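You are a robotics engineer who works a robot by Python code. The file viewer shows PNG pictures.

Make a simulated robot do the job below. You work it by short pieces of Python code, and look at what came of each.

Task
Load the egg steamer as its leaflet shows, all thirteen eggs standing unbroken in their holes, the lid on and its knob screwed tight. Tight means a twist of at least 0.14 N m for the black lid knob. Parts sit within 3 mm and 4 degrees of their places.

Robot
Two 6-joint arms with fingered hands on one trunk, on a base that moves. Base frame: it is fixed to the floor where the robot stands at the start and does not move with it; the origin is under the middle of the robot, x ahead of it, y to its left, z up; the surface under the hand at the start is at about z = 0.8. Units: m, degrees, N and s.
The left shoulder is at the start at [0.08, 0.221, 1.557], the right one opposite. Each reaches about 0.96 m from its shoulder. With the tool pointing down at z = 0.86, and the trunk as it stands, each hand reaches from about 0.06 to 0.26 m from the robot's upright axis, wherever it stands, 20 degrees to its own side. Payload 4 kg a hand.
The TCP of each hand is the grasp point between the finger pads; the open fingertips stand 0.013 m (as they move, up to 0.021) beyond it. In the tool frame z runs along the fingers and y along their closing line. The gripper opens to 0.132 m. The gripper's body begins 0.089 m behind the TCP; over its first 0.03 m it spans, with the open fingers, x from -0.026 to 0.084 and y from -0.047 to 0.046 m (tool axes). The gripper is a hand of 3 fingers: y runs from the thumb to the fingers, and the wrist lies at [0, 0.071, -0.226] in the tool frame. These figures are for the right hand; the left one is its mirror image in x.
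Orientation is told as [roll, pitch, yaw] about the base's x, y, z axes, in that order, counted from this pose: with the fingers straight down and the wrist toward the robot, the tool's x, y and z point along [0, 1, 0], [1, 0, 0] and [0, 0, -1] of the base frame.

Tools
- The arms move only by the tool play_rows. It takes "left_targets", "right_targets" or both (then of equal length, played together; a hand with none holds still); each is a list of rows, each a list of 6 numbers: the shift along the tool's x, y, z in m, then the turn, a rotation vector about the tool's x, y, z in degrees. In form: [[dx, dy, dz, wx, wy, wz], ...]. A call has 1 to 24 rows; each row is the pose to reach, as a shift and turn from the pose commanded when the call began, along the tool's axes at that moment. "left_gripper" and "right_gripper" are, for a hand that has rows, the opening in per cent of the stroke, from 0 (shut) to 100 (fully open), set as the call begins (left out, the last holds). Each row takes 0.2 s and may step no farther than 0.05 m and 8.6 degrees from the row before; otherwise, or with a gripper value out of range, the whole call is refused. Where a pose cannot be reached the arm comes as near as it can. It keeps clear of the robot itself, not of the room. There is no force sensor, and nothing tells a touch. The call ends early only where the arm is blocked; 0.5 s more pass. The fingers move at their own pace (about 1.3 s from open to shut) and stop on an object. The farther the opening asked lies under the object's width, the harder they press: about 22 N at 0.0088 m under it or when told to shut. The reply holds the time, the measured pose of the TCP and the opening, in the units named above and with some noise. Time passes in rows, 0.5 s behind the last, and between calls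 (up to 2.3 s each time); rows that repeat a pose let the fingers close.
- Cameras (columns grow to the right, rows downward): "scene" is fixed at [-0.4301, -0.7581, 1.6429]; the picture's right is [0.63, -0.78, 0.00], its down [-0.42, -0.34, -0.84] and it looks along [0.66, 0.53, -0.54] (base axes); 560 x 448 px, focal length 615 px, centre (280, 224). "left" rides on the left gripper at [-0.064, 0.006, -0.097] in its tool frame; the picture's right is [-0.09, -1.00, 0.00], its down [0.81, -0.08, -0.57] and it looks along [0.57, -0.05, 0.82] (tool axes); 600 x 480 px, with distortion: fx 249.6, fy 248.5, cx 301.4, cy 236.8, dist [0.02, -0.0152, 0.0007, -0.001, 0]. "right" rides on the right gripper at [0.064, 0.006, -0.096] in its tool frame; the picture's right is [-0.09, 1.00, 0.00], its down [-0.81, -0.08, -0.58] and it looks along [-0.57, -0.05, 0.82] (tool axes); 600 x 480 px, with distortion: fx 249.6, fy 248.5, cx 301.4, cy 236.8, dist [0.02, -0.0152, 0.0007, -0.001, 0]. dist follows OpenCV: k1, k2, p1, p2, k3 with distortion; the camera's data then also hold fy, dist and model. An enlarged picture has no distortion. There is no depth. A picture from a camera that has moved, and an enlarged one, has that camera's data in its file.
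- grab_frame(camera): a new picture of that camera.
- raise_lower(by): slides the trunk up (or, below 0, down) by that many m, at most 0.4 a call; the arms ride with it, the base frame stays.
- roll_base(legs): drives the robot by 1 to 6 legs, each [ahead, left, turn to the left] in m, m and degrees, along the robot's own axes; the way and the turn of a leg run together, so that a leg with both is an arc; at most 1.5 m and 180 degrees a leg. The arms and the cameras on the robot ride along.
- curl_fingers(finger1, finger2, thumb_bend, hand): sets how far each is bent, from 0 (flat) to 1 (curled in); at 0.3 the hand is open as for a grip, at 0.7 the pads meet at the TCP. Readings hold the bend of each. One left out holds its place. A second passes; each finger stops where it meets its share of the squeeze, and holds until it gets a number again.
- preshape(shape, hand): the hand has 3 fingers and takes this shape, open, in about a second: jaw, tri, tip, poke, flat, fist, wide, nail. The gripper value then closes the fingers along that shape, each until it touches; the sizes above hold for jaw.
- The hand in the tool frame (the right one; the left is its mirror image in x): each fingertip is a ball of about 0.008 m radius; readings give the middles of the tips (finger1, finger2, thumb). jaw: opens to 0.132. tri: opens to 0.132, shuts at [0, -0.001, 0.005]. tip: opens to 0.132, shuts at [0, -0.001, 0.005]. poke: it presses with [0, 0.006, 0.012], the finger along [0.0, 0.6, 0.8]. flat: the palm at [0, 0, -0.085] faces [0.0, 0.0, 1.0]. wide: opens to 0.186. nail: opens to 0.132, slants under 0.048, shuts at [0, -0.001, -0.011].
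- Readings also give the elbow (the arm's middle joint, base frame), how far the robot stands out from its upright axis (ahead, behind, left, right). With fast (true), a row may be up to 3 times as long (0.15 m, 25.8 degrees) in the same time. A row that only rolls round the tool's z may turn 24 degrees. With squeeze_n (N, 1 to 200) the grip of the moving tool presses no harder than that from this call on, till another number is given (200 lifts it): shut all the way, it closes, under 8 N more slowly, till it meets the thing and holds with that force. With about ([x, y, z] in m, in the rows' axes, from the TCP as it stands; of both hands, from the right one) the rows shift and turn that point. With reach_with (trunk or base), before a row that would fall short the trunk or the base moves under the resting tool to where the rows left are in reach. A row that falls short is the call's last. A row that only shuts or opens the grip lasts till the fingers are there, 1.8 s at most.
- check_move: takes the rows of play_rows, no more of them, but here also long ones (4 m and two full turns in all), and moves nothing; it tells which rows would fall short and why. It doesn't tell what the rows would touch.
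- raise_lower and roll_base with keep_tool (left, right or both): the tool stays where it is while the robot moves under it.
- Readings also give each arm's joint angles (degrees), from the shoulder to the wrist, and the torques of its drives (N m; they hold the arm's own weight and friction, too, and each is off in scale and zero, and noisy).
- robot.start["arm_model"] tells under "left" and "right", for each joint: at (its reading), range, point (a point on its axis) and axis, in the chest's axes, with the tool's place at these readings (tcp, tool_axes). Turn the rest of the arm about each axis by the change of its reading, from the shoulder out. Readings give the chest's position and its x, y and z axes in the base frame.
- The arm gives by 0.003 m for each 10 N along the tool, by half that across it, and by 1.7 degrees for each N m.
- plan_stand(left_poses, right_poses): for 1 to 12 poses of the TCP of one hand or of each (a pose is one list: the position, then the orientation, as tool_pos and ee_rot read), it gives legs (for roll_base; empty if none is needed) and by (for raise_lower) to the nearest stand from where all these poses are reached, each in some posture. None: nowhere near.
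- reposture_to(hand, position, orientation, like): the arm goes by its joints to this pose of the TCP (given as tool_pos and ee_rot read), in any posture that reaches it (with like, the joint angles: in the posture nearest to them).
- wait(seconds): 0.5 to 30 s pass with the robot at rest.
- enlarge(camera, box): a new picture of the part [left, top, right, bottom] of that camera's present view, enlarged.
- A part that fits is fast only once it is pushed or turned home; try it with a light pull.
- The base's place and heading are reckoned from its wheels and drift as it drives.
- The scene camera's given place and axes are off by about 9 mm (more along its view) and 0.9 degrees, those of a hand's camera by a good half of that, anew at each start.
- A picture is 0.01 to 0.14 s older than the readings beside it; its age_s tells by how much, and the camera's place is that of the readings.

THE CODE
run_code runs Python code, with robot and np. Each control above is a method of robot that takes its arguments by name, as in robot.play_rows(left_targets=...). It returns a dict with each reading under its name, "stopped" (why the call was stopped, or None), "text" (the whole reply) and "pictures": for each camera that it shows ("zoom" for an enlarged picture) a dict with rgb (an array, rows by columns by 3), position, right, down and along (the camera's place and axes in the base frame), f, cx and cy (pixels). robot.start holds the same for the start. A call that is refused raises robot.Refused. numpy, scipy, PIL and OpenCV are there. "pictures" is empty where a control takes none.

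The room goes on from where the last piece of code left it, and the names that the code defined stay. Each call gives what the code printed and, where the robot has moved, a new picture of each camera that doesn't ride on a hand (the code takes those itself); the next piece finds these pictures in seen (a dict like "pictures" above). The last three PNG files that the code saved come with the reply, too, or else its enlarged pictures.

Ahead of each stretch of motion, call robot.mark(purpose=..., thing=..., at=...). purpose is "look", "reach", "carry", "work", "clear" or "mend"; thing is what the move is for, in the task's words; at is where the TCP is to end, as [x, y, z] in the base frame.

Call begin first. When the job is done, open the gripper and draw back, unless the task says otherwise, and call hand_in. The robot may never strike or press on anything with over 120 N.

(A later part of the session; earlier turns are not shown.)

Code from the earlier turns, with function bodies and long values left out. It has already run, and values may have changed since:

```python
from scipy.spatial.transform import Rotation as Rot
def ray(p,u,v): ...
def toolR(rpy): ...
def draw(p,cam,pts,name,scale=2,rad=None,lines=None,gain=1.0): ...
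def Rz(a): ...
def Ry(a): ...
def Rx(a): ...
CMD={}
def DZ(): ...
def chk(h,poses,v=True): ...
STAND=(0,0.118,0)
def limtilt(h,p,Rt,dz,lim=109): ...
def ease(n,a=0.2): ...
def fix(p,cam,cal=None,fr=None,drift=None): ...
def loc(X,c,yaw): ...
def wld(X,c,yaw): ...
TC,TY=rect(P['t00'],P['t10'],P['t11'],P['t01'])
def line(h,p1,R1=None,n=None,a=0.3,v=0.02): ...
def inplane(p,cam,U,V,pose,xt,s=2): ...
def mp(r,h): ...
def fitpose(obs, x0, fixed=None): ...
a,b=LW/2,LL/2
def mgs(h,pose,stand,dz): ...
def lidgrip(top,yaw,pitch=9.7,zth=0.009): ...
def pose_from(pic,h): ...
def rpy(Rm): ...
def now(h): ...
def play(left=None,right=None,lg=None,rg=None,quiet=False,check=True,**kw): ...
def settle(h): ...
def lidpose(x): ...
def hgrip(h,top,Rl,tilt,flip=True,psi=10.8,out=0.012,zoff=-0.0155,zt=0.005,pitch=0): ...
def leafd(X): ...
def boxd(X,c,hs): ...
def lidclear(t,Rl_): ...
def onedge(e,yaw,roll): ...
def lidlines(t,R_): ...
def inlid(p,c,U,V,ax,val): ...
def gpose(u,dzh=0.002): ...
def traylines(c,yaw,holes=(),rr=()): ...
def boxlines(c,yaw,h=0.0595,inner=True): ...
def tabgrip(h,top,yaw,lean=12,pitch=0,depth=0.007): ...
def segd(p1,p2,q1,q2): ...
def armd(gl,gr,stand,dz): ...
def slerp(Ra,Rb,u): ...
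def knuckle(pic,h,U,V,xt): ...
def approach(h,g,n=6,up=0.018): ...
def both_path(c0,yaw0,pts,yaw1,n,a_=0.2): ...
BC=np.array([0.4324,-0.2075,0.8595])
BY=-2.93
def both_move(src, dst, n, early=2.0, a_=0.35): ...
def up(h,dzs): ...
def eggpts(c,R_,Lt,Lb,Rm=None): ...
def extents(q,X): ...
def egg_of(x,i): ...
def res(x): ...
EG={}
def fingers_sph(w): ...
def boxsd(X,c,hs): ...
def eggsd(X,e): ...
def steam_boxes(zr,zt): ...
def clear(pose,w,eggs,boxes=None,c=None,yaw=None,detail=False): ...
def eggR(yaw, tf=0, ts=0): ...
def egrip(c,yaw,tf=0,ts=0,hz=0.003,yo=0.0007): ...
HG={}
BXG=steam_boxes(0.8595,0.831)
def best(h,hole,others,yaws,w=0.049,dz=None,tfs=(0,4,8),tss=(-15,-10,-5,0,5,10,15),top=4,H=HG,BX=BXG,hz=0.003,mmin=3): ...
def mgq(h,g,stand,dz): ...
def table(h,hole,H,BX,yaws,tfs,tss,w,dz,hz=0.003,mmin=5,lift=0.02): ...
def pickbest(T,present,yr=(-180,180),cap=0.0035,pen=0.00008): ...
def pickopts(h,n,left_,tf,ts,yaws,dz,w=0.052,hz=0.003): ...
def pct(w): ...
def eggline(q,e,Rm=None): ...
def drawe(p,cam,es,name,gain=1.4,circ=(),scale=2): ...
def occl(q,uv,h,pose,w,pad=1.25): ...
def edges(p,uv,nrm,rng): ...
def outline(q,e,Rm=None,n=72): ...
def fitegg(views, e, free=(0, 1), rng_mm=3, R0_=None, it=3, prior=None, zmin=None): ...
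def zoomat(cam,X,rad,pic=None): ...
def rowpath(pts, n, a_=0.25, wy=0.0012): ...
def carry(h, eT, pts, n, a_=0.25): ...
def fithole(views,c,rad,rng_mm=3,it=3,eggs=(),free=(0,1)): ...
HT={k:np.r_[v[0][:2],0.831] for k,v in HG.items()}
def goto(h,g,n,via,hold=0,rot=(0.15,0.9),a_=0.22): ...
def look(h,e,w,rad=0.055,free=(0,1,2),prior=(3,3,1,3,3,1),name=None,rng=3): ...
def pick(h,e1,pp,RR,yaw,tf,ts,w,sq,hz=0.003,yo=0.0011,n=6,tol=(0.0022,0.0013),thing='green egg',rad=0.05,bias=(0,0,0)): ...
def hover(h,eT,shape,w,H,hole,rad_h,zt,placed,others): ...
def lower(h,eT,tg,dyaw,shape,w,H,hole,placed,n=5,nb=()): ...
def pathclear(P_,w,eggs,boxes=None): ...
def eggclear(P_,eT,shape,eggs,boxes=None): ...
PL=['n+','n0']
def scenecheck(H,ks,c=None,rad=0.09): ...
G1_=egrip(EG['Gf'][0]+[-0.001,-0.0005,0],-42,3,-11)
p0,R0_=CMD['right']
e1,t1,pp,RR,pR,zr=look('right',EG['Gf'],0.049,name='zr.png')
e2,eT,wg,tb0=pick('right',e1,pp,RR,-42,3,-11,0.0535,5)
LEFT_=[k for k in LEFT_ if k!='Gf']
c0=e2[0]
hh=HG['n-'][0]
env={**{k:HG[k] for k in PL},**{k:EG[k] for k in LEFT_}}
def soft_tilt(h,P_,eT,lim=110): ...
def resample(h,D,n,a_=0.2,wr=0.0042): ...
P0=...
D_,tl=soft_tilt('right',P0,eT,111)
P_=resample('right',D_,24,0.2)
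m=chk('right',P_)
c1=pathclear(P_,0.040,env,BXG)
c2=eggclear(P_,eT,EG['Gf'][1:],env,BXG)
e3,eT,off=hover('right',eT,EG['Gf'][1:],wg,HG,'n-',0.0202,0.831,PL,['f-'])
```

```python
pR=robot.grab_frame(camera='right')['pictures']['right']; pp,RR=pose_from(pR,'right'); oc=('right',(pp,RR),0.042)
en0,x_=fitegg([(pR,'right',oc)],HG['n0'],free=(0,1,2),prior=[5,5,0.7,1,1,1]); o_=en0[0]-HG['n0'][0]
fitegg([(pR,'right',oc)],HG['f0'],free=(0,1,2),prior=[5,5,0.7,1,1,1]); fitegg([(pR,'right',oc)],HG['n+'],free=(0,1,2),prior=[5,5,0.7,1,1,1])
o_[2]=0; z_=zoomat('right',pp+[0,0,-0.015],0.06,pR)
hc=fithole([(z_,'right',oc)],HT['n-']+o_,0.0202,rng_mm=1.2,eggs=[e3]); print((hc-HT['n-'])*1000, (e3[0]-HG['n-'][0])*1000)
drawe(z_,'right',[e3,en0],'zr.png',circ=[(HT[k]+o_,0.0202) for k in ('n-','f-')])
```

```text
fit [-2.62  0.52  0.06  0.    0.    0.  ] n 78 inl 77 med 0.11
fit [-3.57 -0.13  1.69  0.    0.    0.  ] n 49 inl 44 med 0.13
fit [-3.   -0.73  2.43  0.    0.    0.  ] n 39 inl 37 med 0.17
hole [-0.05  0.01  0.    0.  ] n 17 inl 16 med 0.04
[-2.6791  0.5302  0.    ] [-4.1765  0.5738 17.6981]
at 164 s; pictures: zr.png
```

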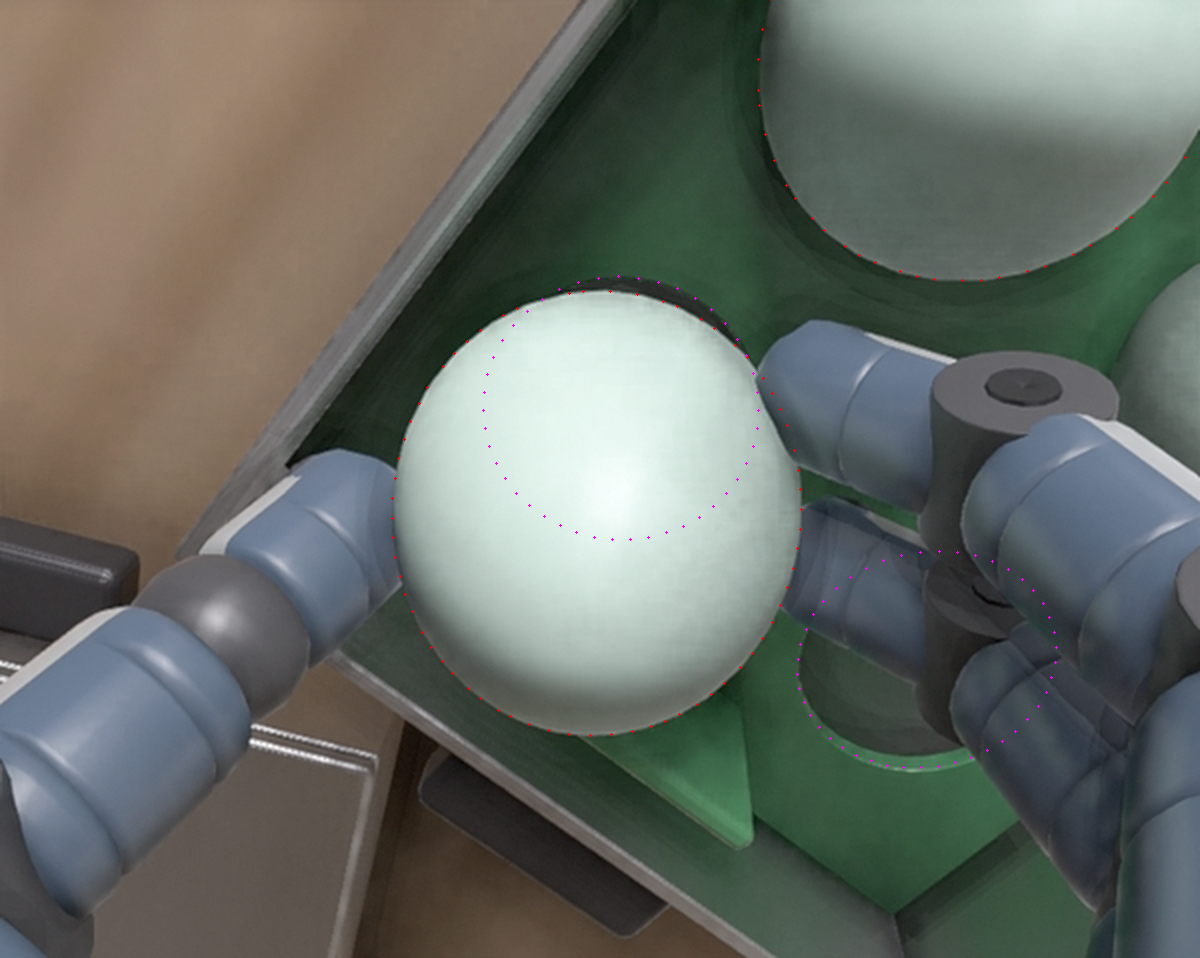

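```python
tg=HG['n-'][0]+o_+[-0.0007,0,-0.0008]
e4,t4,pR=lower('right',eT,tg,0,EG['Gf'][1:],wg,HG,'n-',PL)
def relto(h,pic,e,H,hole,nb,w=0.042):
    oc=(h,pose_from(pic,h),w); en,_=fitegg([(pic,h,oc)],(H[nb][0]+np.r_[(e[0]-H[hole][0])[:2],0],)+H[nb][1:],free=(0,1,2),prior=[5,5,2,1,1,1]); rel=(e[0]-H[hole][0])-(en[0]-H[nb][0]); print('egg vs hole',np.round(rel*1000,1)); return rel
rel=relto('right',pR,e4,HG,'n-','n0')
```

```text
fit [-0.08  0.02  0.24  1.71  2.45  0.  ] n 55 inl 55 med 0.05
egg in tool [-0.7  0.7  7.4] slip [ 0.1 -0.1 -0.2] vs target [1.6 0.1 2.4] reading-cmd [ 1.  -0.7  1.9] w 0.0399
fit [-0.09 -0.02  0.86  0.    0.    0.  ] n 78 inl 78 med 0.11
egg vs hole [0.1 0.  0.7]
at 165 s; pictures: scene, zl.png
```

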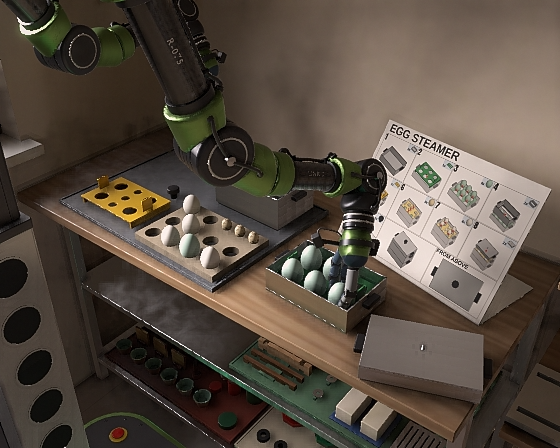

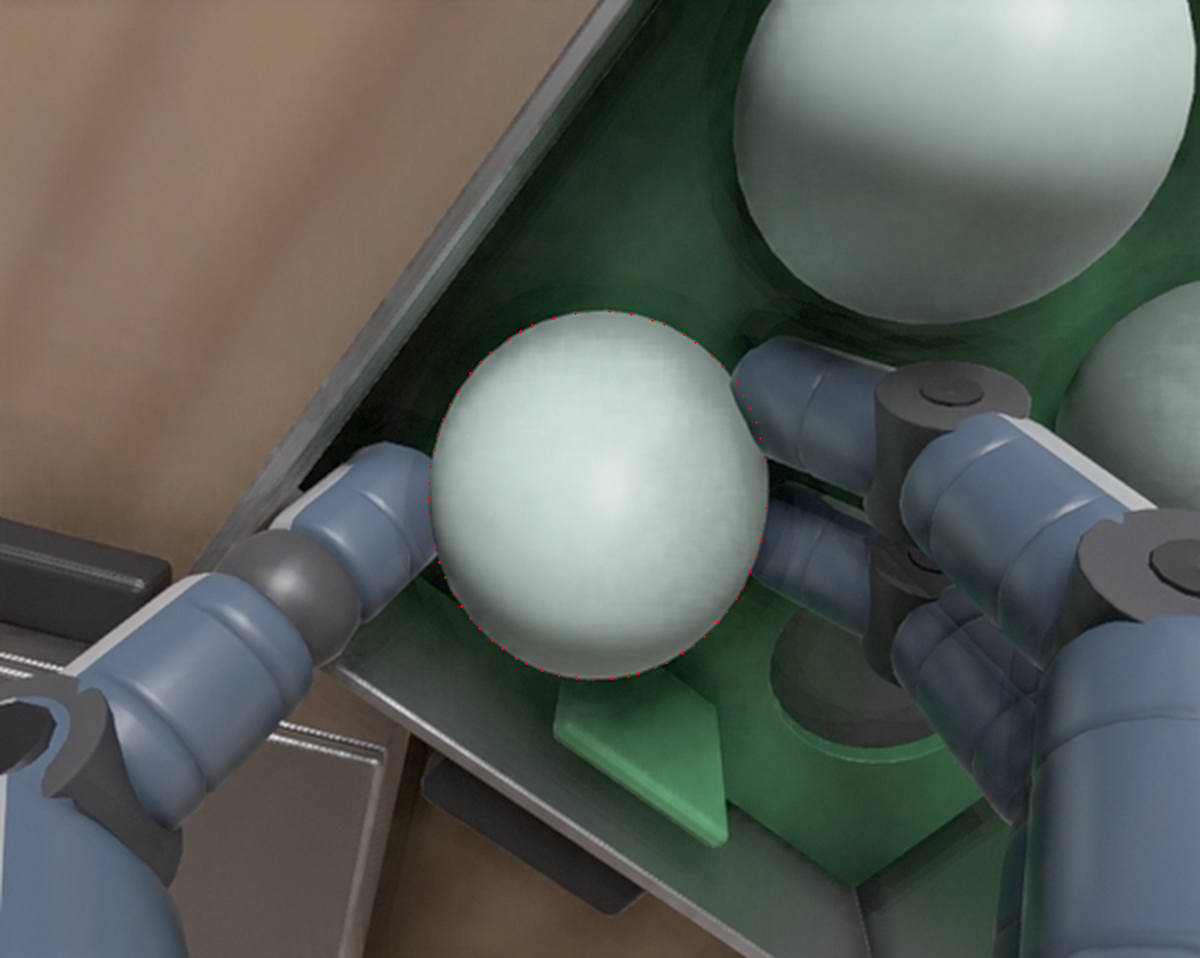

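```python
PL.append('n-'); env={**{k:HG[k] for k in PL},**{k:EG[k] for k in LEFT_}}
G1_=egrip(EG['G1'][0]+[-0.001,-0.0005,0],133,0,8); p0,R0_=CMD['right']
D_=goto('right',(G1_[0]+[0,0,0.042],G1_[1]),90,[p0+[0,0,0.027],p0+[0,0.025,0.06],G1_[0]+[0.008,-0.03,0.064]],rot=(0.06,0.93))
P_=[CMD['right']]+resample('right',D_,22,0.2)
m=chk('right',P_); c1=pathclear(P_,0.048,env,BXG); print(c1); assert m>2
robot.mark(purpose='reach',thing='green egg',at=list(G1_[0]))
r=play(right=P_,rg=pct(0.0492))
e1,t1,pp,RR,pR,zr=look('right',EG['G1'],0.049,name='zr.png')
scenecheck(HG,PL)
```

```text
right n 23 step [0.028 6.975] margins [15, 14, 12, 9, 5, 5, 6, 8, 11, 13, 16, 19, 22, 25, 28, 31, 33, 35, 35, 33, 33, 33, 33]
[-1, -1, 1, 9, 20, 23, 28, 22, 22, 31, 28, 27, 33, 40, 45, 42, 33, 30, 31, 26, 21, 18, 18]
right [0.3389 0.1007 0.8939] [-8.0, -0.3, 132.9] w 0.0487 err mm [-0.2  0.3  2.2] deg [ 0.2  0.2 -0.1] q [-51.3, -11.1, 0.0, 92.5, -40.9, -82.6, -72.7]
t 171.3 chest [0.0035, 0.1185, 1.5811]
fit [-1.67 -1.9   1.51  0.    0.    0.  ] n 78 inl 76 med 0.09
egg in tool [ 7.7 -0.3 49.6] hand-cmd [-0.4 -0.   2.2]
n+ fit [-1.96  0.14  1.09 -2.18  3.18  0.  ] n 61 inl 55 med 0.07
n0 fit [-1.65  0.64  0.24 -1.23 -0.34  0.  ] n 61 inl 54 med 0.09
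f+ fit [-0.95  0.48  0.05 -0.84  3.06  0.  ] n 76 inl 61 med 0.10
f0 fit [-0.74  0.69  0.26  0.78 -0.03  0.  ] n 78 inl 62 med 0.11
n- fit [-2.14  0.32  0.65 -1.44  4.9   0.  ] n 62 inl 56 med 0.07
at 171 s; pictures: scene, zr.png, zs.png
```

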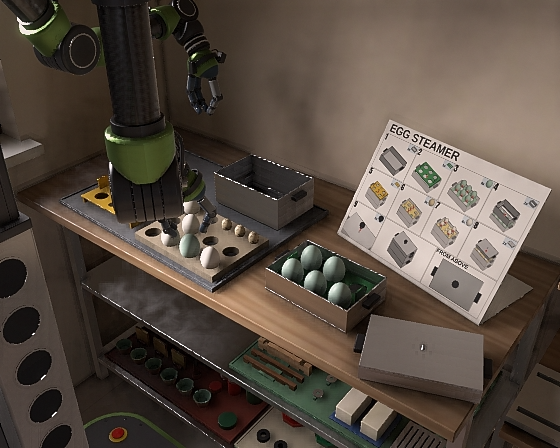

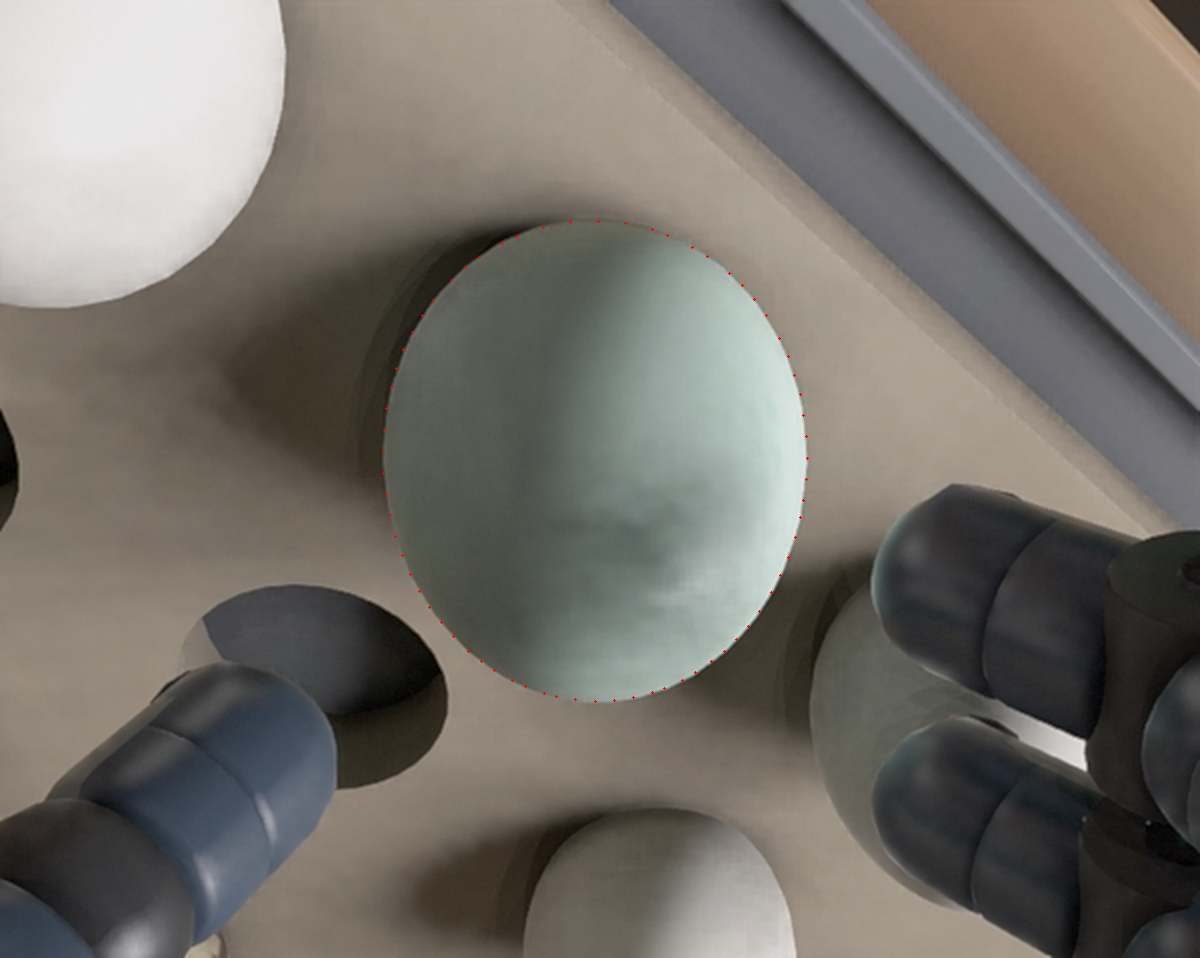

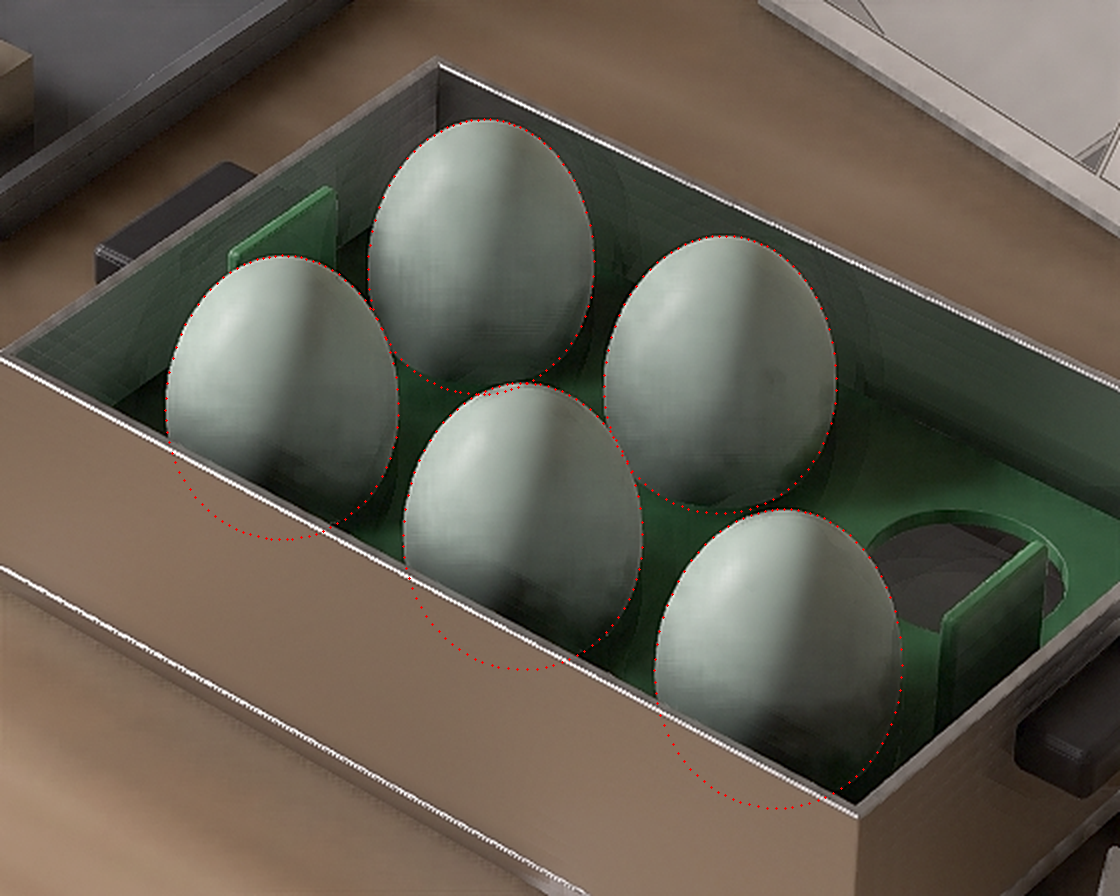

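```python
e2,eT,wg,tb0=pick('right',e1,pp,RR,133,0,8,0.0535,5,tol=(0.0022,0.0016))
assert 0.037<wg<0.043
LEFT_=[k for k in LEFT_ if k!='G1']
c0=e2[0]; hh=HG['f-'][0]+[-0.0015,0,0]; env={**{k:HG[k] for k in PL},**{k:EG[k] for k in LEFT_}}
P_=carry('right',eT,[np.r_[c0+[0,0,0.03],0],np.r_[c0+[0.012,-0.025,0.07],0],np.r_[hh+[-0.03,0.15,0.08],-2],np.r_[hh+[0,0.018,0.07],-3],np.r_[hh+[0,0,0.047],-3],np.r_[hh+[0,0,0.02],-3]],20)
m=chk('right',P_); c1=pathclear(P_,0.040,env,BXG); c2=eggclear(P_,eT,EG['G1'][1:],env,BXG); print(c1,c2); assert m>2 and min(c1)>3 and min(c2)>4
robot.mark(purpose='carry',thing='green egg',at=list(hh+[0,0,0.0055]))
r=play(right=P_)
e3,eT,off=hover('right',eT,EG['G1'][1:],wg,HG,'f-',0.0202,0.831,PL,[])
pR=robot.grab_frame(camera='right')['pictures']['right']; oc=('right',pose_from(pR,'right'),0.042)
for k in ('n-','f0','n0'): print(k,end=' '); fitegg([(pR,'right',oc)],HG[k],free=(0,1,2),prior=[5,5,0.7,1,1,1])
```

```text
fit [-0.53  0.94 -0.98  0.    0.    0.  ] n 75 inl 70 med 0.14
egg in tool [0.5 1.2 8.4] hand-cmd [-0.5  0.8 -0. ]
off [0.1 0.1 1. ] w 0.0526
fit [ 0.32  0.19 -0.72 -2.67  2.73  0.  ] n 75 inl 72 med 0.07
grip w 0.0398 [[0.0124, 0.0281, 0.0053], [-0.0119, 0.0288, 0.0045], [0.0004, -0.0283, 0.0043]]
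fit [ 0.3   0.26 -0.84 -3.06  3.54  0.  ] n 56 inl 55 med 0.07
egg in tool [0.  0.9 9.1] hand-cmd [-0.3  0.1 -0.2]
right n 20 step [0.033 0.368] margins [38, 36, 34, 32, 33, 36, 40, 43, 42, 42, 43, 44, 46, 40, 34, 29, 27, 28, 29, 29]
[13, 15, 22, 37, 49, 45, 46, 50, 50, 50, 49, 44, 42, 41, 40, 37, 25, 15, 10, 9] [22, 23, 26, 30, 30, 27, 38, 50, 50, 45, 35, 28, 27, 19, 18, 28, 19, 10, 7, 7]
right [ 0.4594 -0.2752  0.8748] [-7.8, 0.1, 130.4] w 0.0389 err mm [ 0.1 -2.7 -0.3] deg [-0.   0.3  0. ] q [24.2, -4.4, 0.0, 82.8, -16.3, -39.8, -143.0]
t 178.4 chest [0.003, 0.1179, 1.5811]
fit [ 0.63 -0.06 -0.68 -2.52  3.9   0.  ] n 56 inl 49 med 0.10
egg in tool [-0.3  0.4  9.9] hand-cmd [-1.3 -2.1  0.3]
f- hole [-2.32  0.59  0.    0.  ] n 42 inl 31 med 0.13
n- fit [-2.89 -0.07  2.07  0.    0.    0.  ] n 78 inl 74 med 0.08
f0 fit [-1.26  1.42  0.37  0.    0.    0.  ] n 24 inl 22 med 0.08
n0 fit [ 0.05  9.48 -9.26  0.    0.    0.  ] n 48 inl 26 med 0.39
at 178 s; pictures: scene, zg.png, zr.png
```

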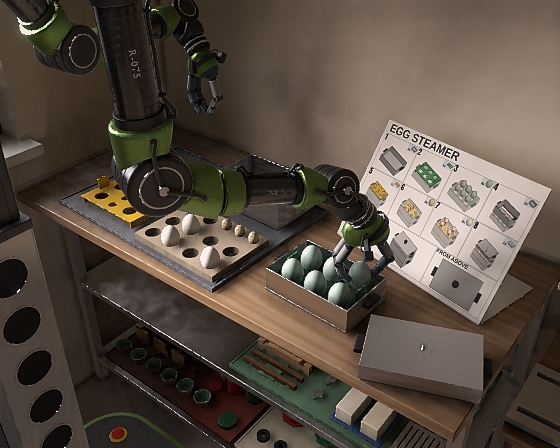

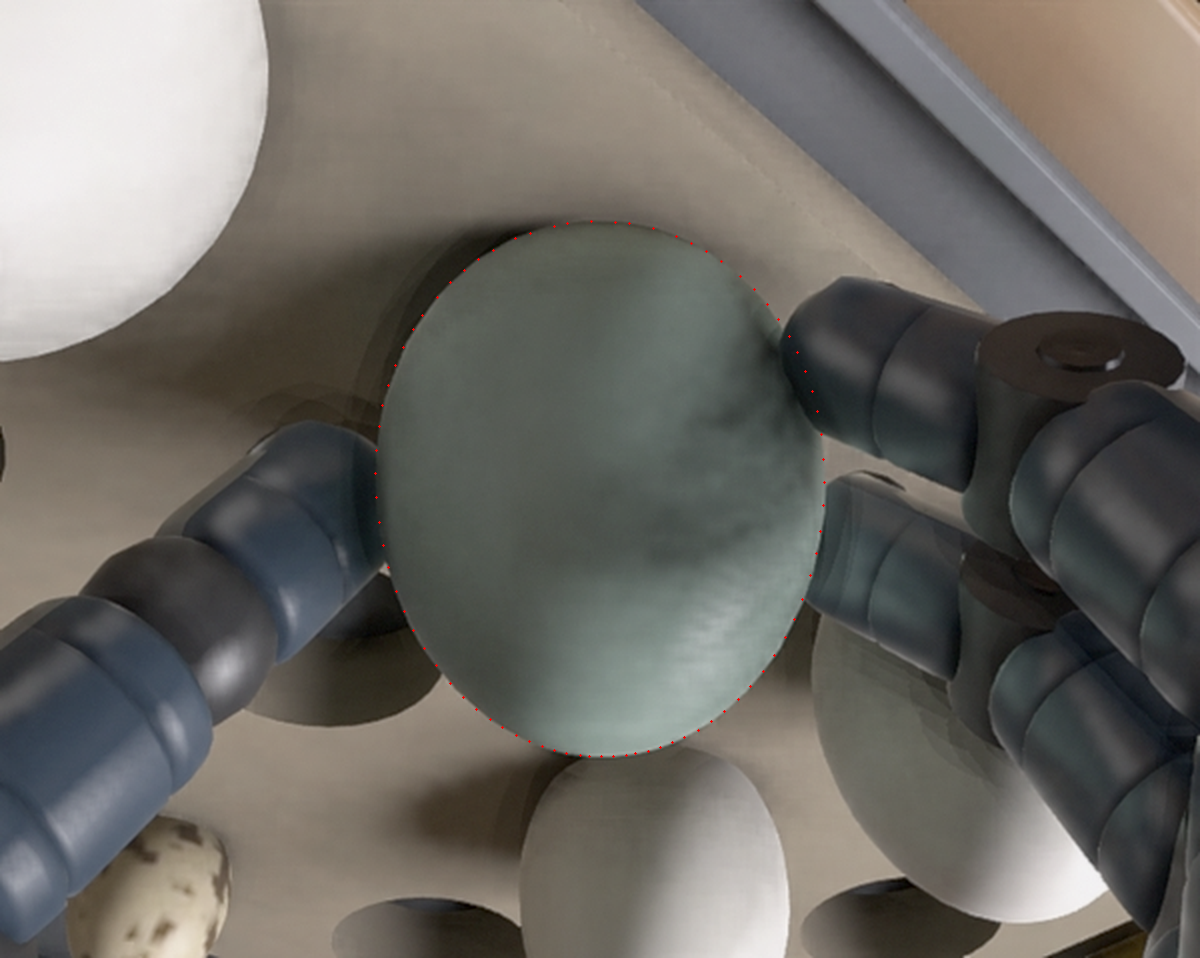

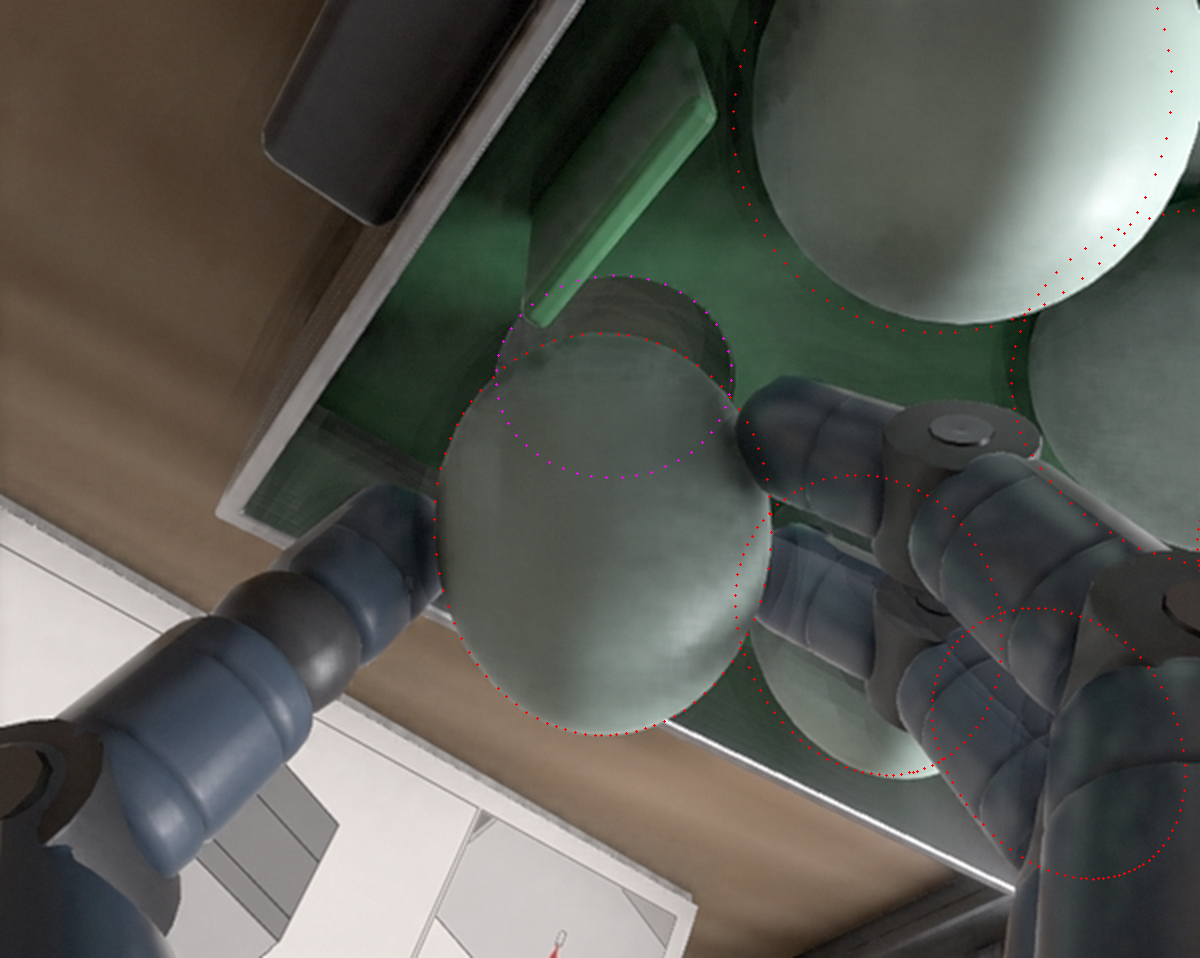

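```python
tg=HG['f-'][0]+off['f-']+[-0.0004,-0.0005,-0.0008]
e4,t4,pR=lower('right',eT,tg,0,EG['G1'][1:],wg,HG,'f-',PL)
rel=relto('right',pR,e4,HG,'f-','n-')
# inside of the tier, from pictures already taken
pL=robot.grab_frame(camera='left')['pictures']['left']
zt1=zoomat('left',TC+[0,-0.03,-0.04],0.11,pL); draw(zt1,'left',[],'zt1.png',gain=1.6,lines=[[wld([sx*a,sy*b,0],TC,TY) for sx,sy in ((1,1),(1,-1),(-1,-1),(-1,1),(1,1))]])
zt2=zoomat('scene',TC+[0,0,-0.03],0.12); draw(zt2,'scene',[],'zt2.png',gain=1.7,lines=[[wld([sx*a,sy*b,0],TC,TY) for sx,sy in ((1,1),(1,-1),(-1,-1),(-1,1),(1,1))]])
```

```text
fit [-0.09  0.02  0.71 -0.78  1.4   0.  ] n 56 inl 48 med 0.05
egg in tool [-0.4  0.5  9.2] slip [-0.   0.1 -0.7] vs target [ 1.1 -0.5  1.2] reading-cmd [ 0.2 -1.   1.2] w 0.0389
fit [ 0.51 -0.06  0.05  0.    0.    0.  ] n 71 inl 71 med 0.11
egg vs hole [-0.5  0.1  0.4]
at 180 s; pictures: scene, zl.png, zt1.png, zt2.png
```

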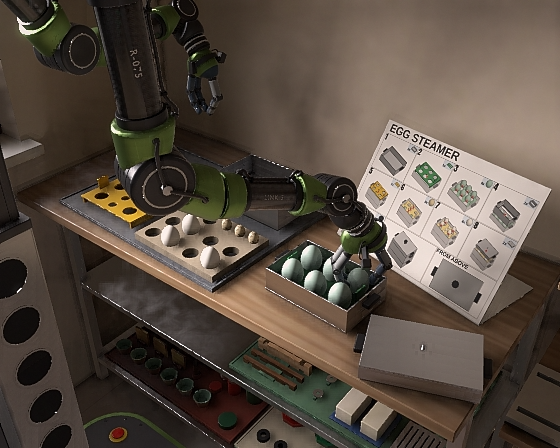

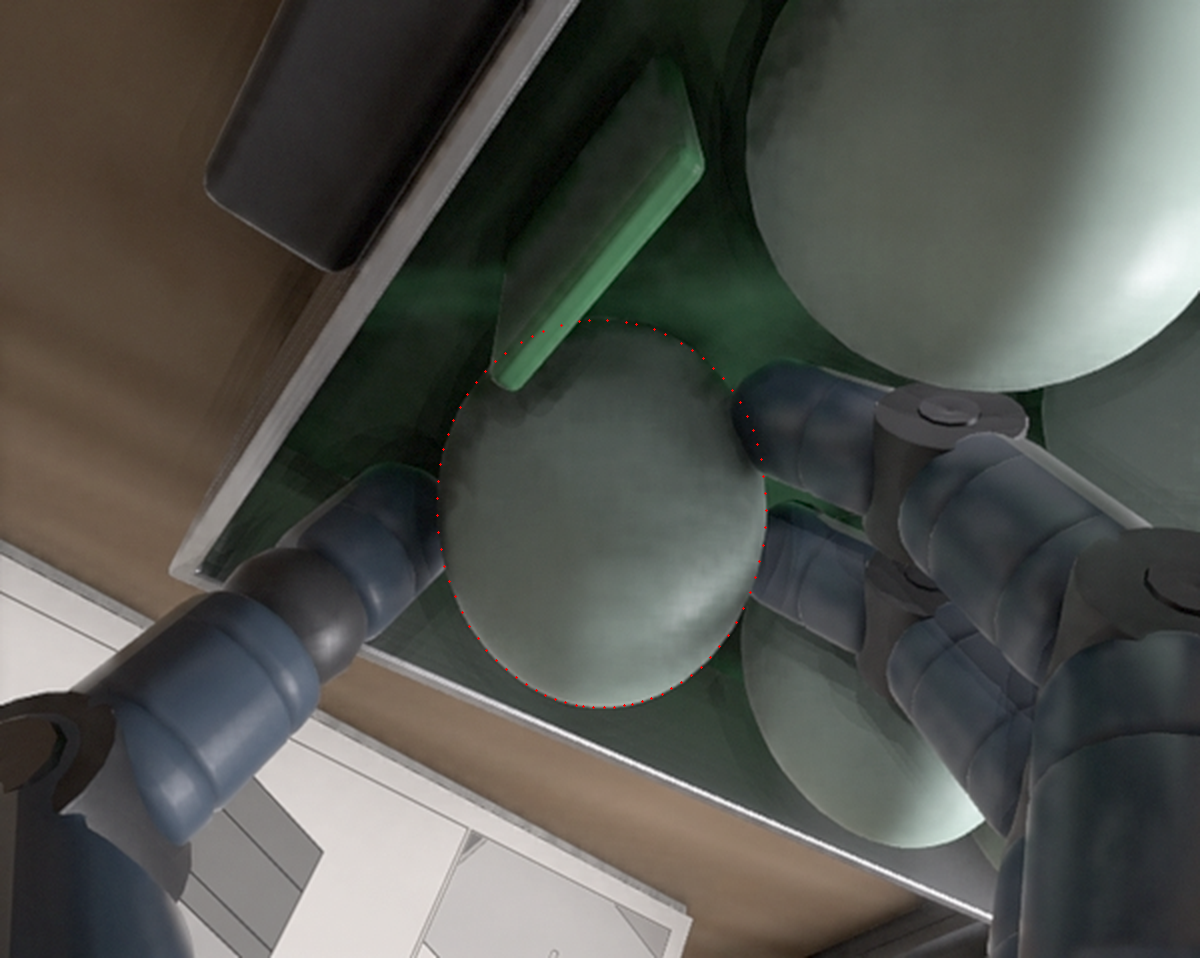

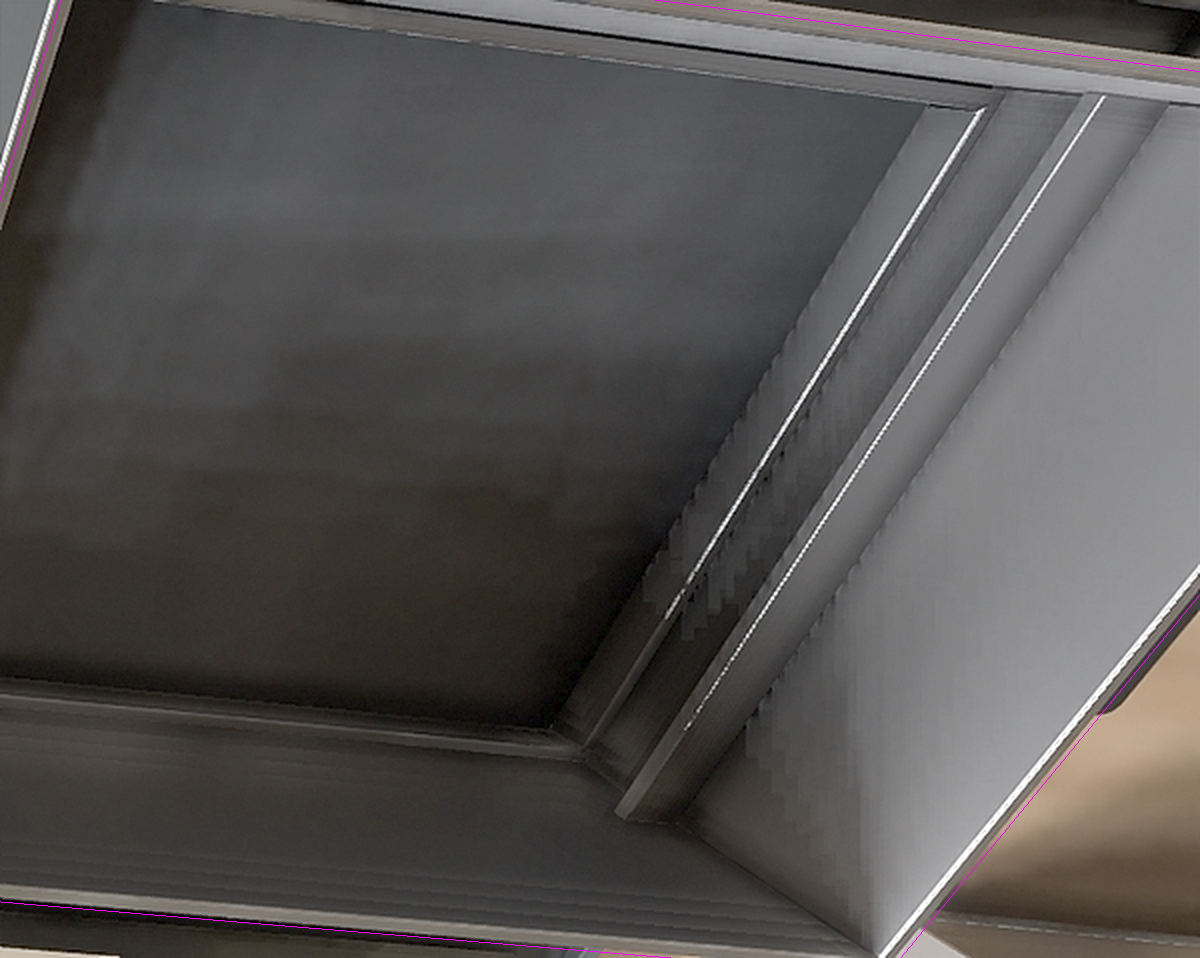

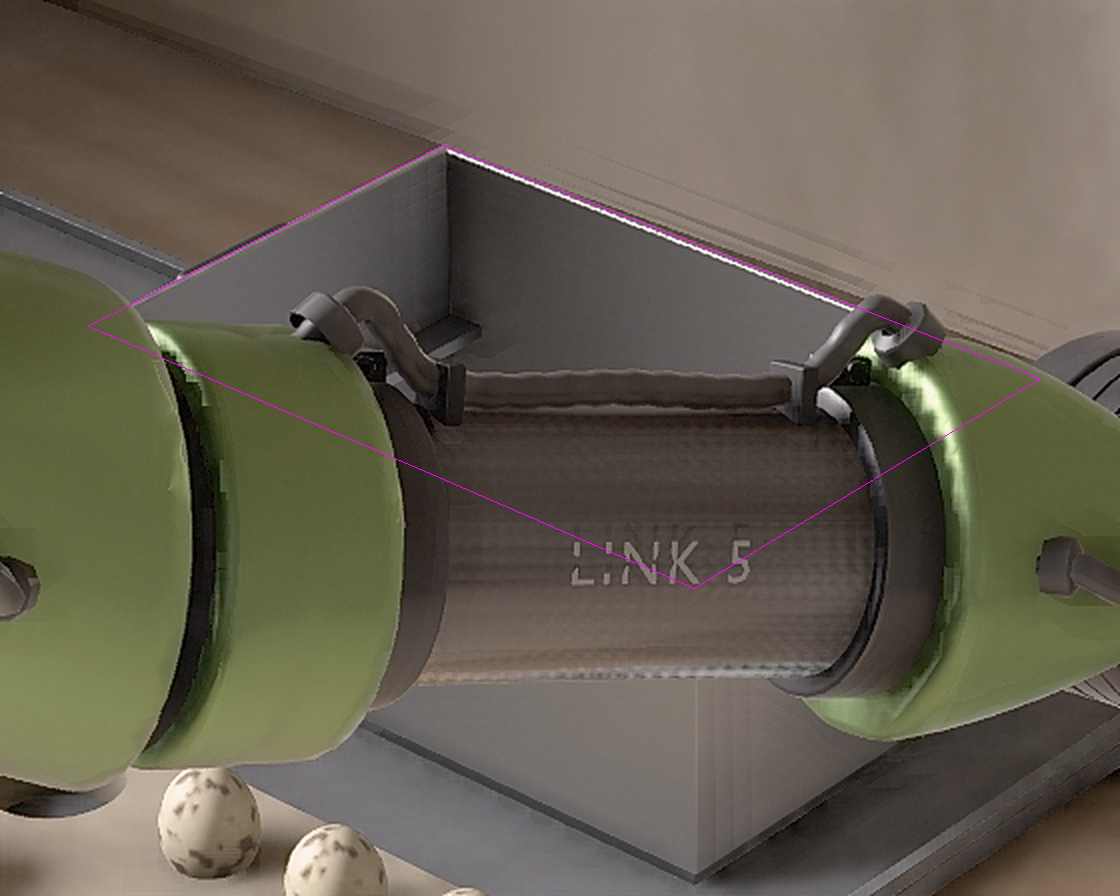

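```python
def onplane(pic,cam,U_,V_,p0,nrm):
    o,d=ray(fix(pic,cam),U_/2,V_/2); return o+d*((p0-o)@nrm)/(d@nrm)
ex=Rz(TY)@[1,0,0]
for U_,V_ in ((447,153),(450,315),(481,324),(481,333)): print(np.round(loc(onplane(zt2,'scene',U_,V_,wld([a-0.0021,0,0],TC,TY),ex),TC,TY),4))
for U_,V_ in ((878,952),(688,824),(628,820),(614,810),(583,760)): print(np.round(loc(onplane(zt1,'left',U_,V_,wld([-a+0.0021,0,0],TC,TY),ex),TC,TY),4))
def wallgrip(h,top,yaw,out=True,lean=0,pitch=0,depth=0.0165):
    # pinch of end wall + handle; out: fingers on the outside
    s=1 if h=='left' else -1
    Rt=Rz(yaw)@Ry(-pitch)@Rx(s*lean)@toolR([0,0,90*s*(1 if out else -1)])
    c=wld([0,s*(b+0.007),-depth],np.array(top,float),yaw)
    return c-Rt@np.array([0,-0.0005,0.0045]),Rt
TOPB=np.r_[BC[:2],0.945]
for dz in (-0.09,-0.05,-0.01,0.025):
  for out in (True,False):
    for pitch,lean in ((0,0),(8,0),(8,8),(8,-8)):
        s=''
        for top,yw in ((TC,TY),(TC+[0,0,0.05],TY),(TOPB+[0,0,0.04],BY),(TOPB,BY)):
            gl=wallgrip('left',top,yw,True,max(lean,0)*0+0,pitch); gr=wallgrip('right',top,yw,out,lean,pitch)
            s+=' | '+mgq('left',gl,STAND,dz)+mgq('right',gr,STAND,dz)+' %.2f'%armd(gl,gr,STAND,dz)
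        print(dz,'out' if out else 'in ',pitch,lean,s)
```

```text
[ 0.0683  0.1028 -0.0006]
[ 0.0683  0.1033 -0.0524]
[ 0.0683  0.0913 -0.0512]
[ 0.0683  0.0914 -0.0541]
[-0.0683 -0.1076 -0.0051]
[-0.0683 -0.1087 -0.0558]
[-0.0683 -0.0942 -0.0551]
[-0.0683 -0.0943 -0.0597]
[-0.0683 -0.1065 -0.0865]
-0.09 out 0 0  |   26/  28  28/  25 0.36 |   20/  28  21/  25 0.36 |   35/  22 -15/  12 0.30 |   41/  21 -10/  11 0.29
-0.09 out 8 0  |   30/  22  32/  20 0.36 |   24/  22  26/  20 0.36 |   39/  18 -12/   8 0.29 |   41/  17  -7/   7 0.28
-0.09 out 8 8  |   30/  22  33/  20 0.33 |   24/  22  26/  21 0.33 |   39/  18  -8/   5 0.27 |   41/  17  -3/   4 0.27
-0.09 out 8 -8  |   30/  22  31/  20 0.39 |   24/  22  25/  20 0.39 |   39/  18 -14/  11 0.29 |   41/  17 -10/  10 0.29
-0.09 in  0 0  |   26/  28  14/  32 0.23 |   20/  28   7/  31 0.23 |   35/  22  18/   2 0.21 |   41/  21  24/   1 0.21
-0.09 in  8 0  |   30/  22  17/  26 0.23 |   24/  22  10/  25 0.23 |   39/  18  25/  -2 0.21 |   41/  17  30/  -4 0.21
-0.09 in  8 8  |   30/  22  14/  29 0.19 |   24/  22   8/  28 0.19 |   39/  18  26/  -4 0.19 |   41/  17  31/  -6 0.19
-0.09 in  8 -8  |   30/  22  19/  23 0.26 |   24/  22  12/  23 0.26 |   39/  18  22/  -0 0.23 |   41/  17  28/  -2 0.23
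-0.05 out 0 0  |   32/  29  34/  27 0.36 |   25/  28  26/  25 0.36 |   41/  21 -10/  11 0.29 |   44/  21  -5/  10 0.29
-0.05 out 8 0  |   36/  23  38/  20 0.36 |   29/  22  31/  20 0.36 |   41/  17  -7/   7 0.28 |   44/  17  -2/   6 0.28
-0.05 out 8 8  |   36/  23  39/  21 0.33 |   29/  22  31/  20 0.33 |   41/  17  -3/   4 0.27 |   44/  17   3/   3 0.27
-0.05 out 8 -8  |   36/  23  36/  21 0.39 |   29/  22  30/  19 0.39 |   41/  17 -10/  10 0.29 |   44/  17  -6/   9 0.29
-0.05 in  0 0  |   32/  29  21/  34 0.23 |   25/  28  13/  31 0.23 |   41/  21  24/   1 0.21 |   44/  21  29/  -0 0.21
-0.05 in  8 0  |   36/  23  22/  27 0.23 |   29/  22  15/  25 0.23 |   41/  17  30/  -4 0.21 |   44/  17  36/  -5 0.21
-0.05 in  8 8  |   36/  23  20/  31 0.19 |   29/  22  13/  28 0.19 |   41/  17  31/  -6 0.19 |   44/  17  36/  -6 0.19
-0.05 in  8 -8  |   36/  23  25/  24 0.26 |   29/  22  18/  23 0.26 |   41/  17  28/  -2 0.23 |   44/  17  34/  -3 0.23
-0.01 out 0 0  |   38/  33  40/  29 0.36 |   31/  29  32/  26 0.36 |   44/  21  -5/  10 0.29 |   48/  22   0/  10 0.29
-0.01 out 8 0  |   42/  25  44/  22 0.36 |   34/  23  36/  20 0.36 |   44/  17  -2/   6 0.28 |   48/  17   3/   6 0.28
-0.01 out 8 8  |   42/  25  45/  23 0.33 |   34/  23  37/  21 0.33 |   44/  17   3/   3 0.27 |   48/  17   8/   3 0.27
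-0.01 out 8 -8  |   42/  25  41/  23 0.39 |   34/  23  35/  20 0.39 |   44/  17  -6/   9 0.29 |   48/  17  -1/  10 0.29
-0.01 in  0 0  |   38/  33  26/  39 0.23 |   31/  29  19/  33 0.23 |   44/  21  29/  -0 0.21 |   48/  22  34/  -0 0.21
-0.01 in  8 0  |   42/  25  29/  30 0.23 |   34/  23  21/  26 0.23 |   44/  17  36/  -5 0.21 |   48/  17  41/  -5 0.21
-0.01 in  8 8  |   42/  25  27/  35 0.19 |   34/  23  18/  30 0.19 |   44/  17  36/  -6 0.19 |   48/  17  41/  -6 0.19
-0.01 in  8 -8  |   42/  25  32/  26 0.26 |   34/  23  24/  24 0.26 |   44/  17  34/  -3 0.23 |   48/  17  40/  -3 0.23
0.025 out 0 0  |    .       29/  34 -1.00 |   36/  31  37/  28 0.36 |   48/  21  -0/  10 0.29 |   52/  23   5/  11 0.29
0.025 out 8 0  |   39/  29  44/  25 0.36 |   39/  24  41/  21 0.36 |   47/  17   3/   6 0.28 |   51/  19   8/   6 0.28
0.025 out 8 8  |   39/  29  45/  25 0.33 |   39/  24  43/  22 0.33 |   47/  17   8/   2 0.27 |   51/  19  13/   3 0.27
0.025 out 8 -8  |   39/  29  40/  26 0.39 |   39/  24  39/  22 0.39 |   47/  17  -2/   9 0.29 |   51/  19   4/  10 0.29
0.025 in  0 0  |    .        .      -1.00 |   36/  31  26/  36 0.23 |   48/  21  34/  -0 0.21 |   52/  23  39/   0 0.21
0.025 in  8 0  |   39/  29  27/  35 0.23 |   39/  24  26/  28 0.23 |   47/  17  41/  -5 0.21 |   51/  19  46/  -5 0.21
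0.025 in  8 8  |   39/  29   .      -1.00 |   39/  24  24/  33 0.19 |   47/  17  40/  -6 0.19 |   51/  19  45/  -6 0.19
0.025 in  8 -8  |   39/  29  38/  30 0.26 |   39/  24  29/  25 0.26 |   47/  17  39/  -3 0.23 |   51/  19  45/  -3 0.23
at 180 s; pictures: none, as the robot has not moved
```

```python
PL.append('f-'); env={**{k:HG[k] for k in PL},**{k:EG[k] for k in LEFT_}}
gl=wallgrip('left',TC,TY,True,0,8,0.0165); gr=wallgrip('right',TC,TY,False,-6,8,0.015)
p0,R0_=CMD['right']
D_=goto('right',(gr[0]+[0,0,0.04],gr[1]),90,[p0+[0,0,0.027],p0+[0.006,0.025,0.065],gr[0]+[-0.03,-0.025,0.062]],rot=(0.15,0.95))
PR=[CMD['right']]+resample('right',D_,18,0.22)
settle('left'); PLf=[CMD['left']]*6+goto('left',(gl[0]+[0,0,0.04],gl[1]),13,[gl[0]+[0,0.012,0.08]],rot=(0,1))
m=min(chk('right',PR),chk('left',PLf)); print(pathclear(PR,0.048,env,BXG),[round(float(armd(l,r_,STAND,DZ())),2) for l,r_ in zip(PLf,PR)],[round(float(leafd(p)),2) for p,_ in PR])
robot.mark(purpose='reach',thing='tier',at=list(gr[0]))
r=play(PLf,PR,rg=pct(0.0492),lg=pct(0.033))
scenecheck(HG,PL,rad=0.10)
pL=settle('left'); pR=settle('right')
def rimlines(c,yaw,handles=True):
    L_=[[wld([sx*a,sy*b,0],c,yaw) for sx,sy in ((1,1),(1,-1),(-1,-1),(-1,1),(1,1))]]
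    for s in (1,-1): L_.append([wld(v,c,yaw) for v in ([0.0215,s*b,-0.010],[0.0215,s*(b+0.016),-0.010],[-0.0215,s*(b+0.016),-0.010],[-0.0215,s*b,-0.010])])
    return L_
draw(pL,'left',[],'pL.png',gain=1.5,lines=rimlines(TC,TY)); draw(pR,'right',[],'pR.png',gain=1.5,lines=rimlines(TC,TY))
```

```text
right n 19 step [0.03  4.859] margins [31, 30, 29, 28, 30, 37, 46, 53, 49, 44, 39, 35, 31, 28, 25, 25, 28, 29, 30]
left n 19 step [0.013 1.141] margins [18, 18, 18, 18, 18, 18, 18, 19, 20, 22, 25, 27, 30, 32, 35, 37, 39, 41, 41]
[0, 0, 3, 13, 26, 36, 44, 44, 48, 50, 50, 50, 50, 50, 50, 50, 50, 50, 50] [0.44, 0.44, 0.44, 0.44, 0.44, 0.44, 0.44, 0.44, 0.44, 0.44, 0.42, 0.39, 0.36, 0.33, 0.3, 0.28, 0.26, 0.25, 0.25] [0.14, 0.15, 0.15, 0.16, 0.17, 0.18, 0.18, 0.18, 0.17, 0.17, 0.17, 0.16, 0.15, 0.15, 0.14, 0.14, 0.14, 0.13, 0.13]
left [0.6263 0.2286 0.9276] [-7.5, 0.0, 88.0] w 0.0321 err mm [-1.7 -2.2 -0.1] deg [0.  0.5 0.1] q [-4.4, 24.3, 0.0, 54.8, 41.5, -74.3, 79.6]
right [0.6227 0.0044 0.9288] [-8.1, -5.9, 88.8] w 0.0476 err mm [ 3.   0.1 -0.4] deg [-0.  -0.1  0.1] q [-17.0, 27.1, 0.0, 51.6, -34.9, -84.8, -63.2]
t 184.5 chest [0.0052, 0.1188, 1.5812]
n+ fit [-1.34  0.34  0.29 -4.23  5.01  0.  ] n 63 inl 58 med 0.10
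n0 fit [-1.96  0.22  0.26 -2.79  2.17  0.  ] n 62 inl 57 med 0.09
f+ fit [-0.89  0.56  0.39  0.24  1.88  0.  ] n 76 inl 62 med 0.11
f0 fit [-0.91  0.45  0.46  0.31  0.48  0.  ] n 77 inl 59 med 0.10
n- fit [-0.73  0.8  -0.54 -2.76  5.57  0.  ] n 63 inl 57 med 0.14
f- fit [-0.54  0.72  0.37 -0.56 -1.56  0.  ] n 73 inl 61 med 0.11
at 185 s; pictures: scene, zs.png, pL.png, pR.png
```

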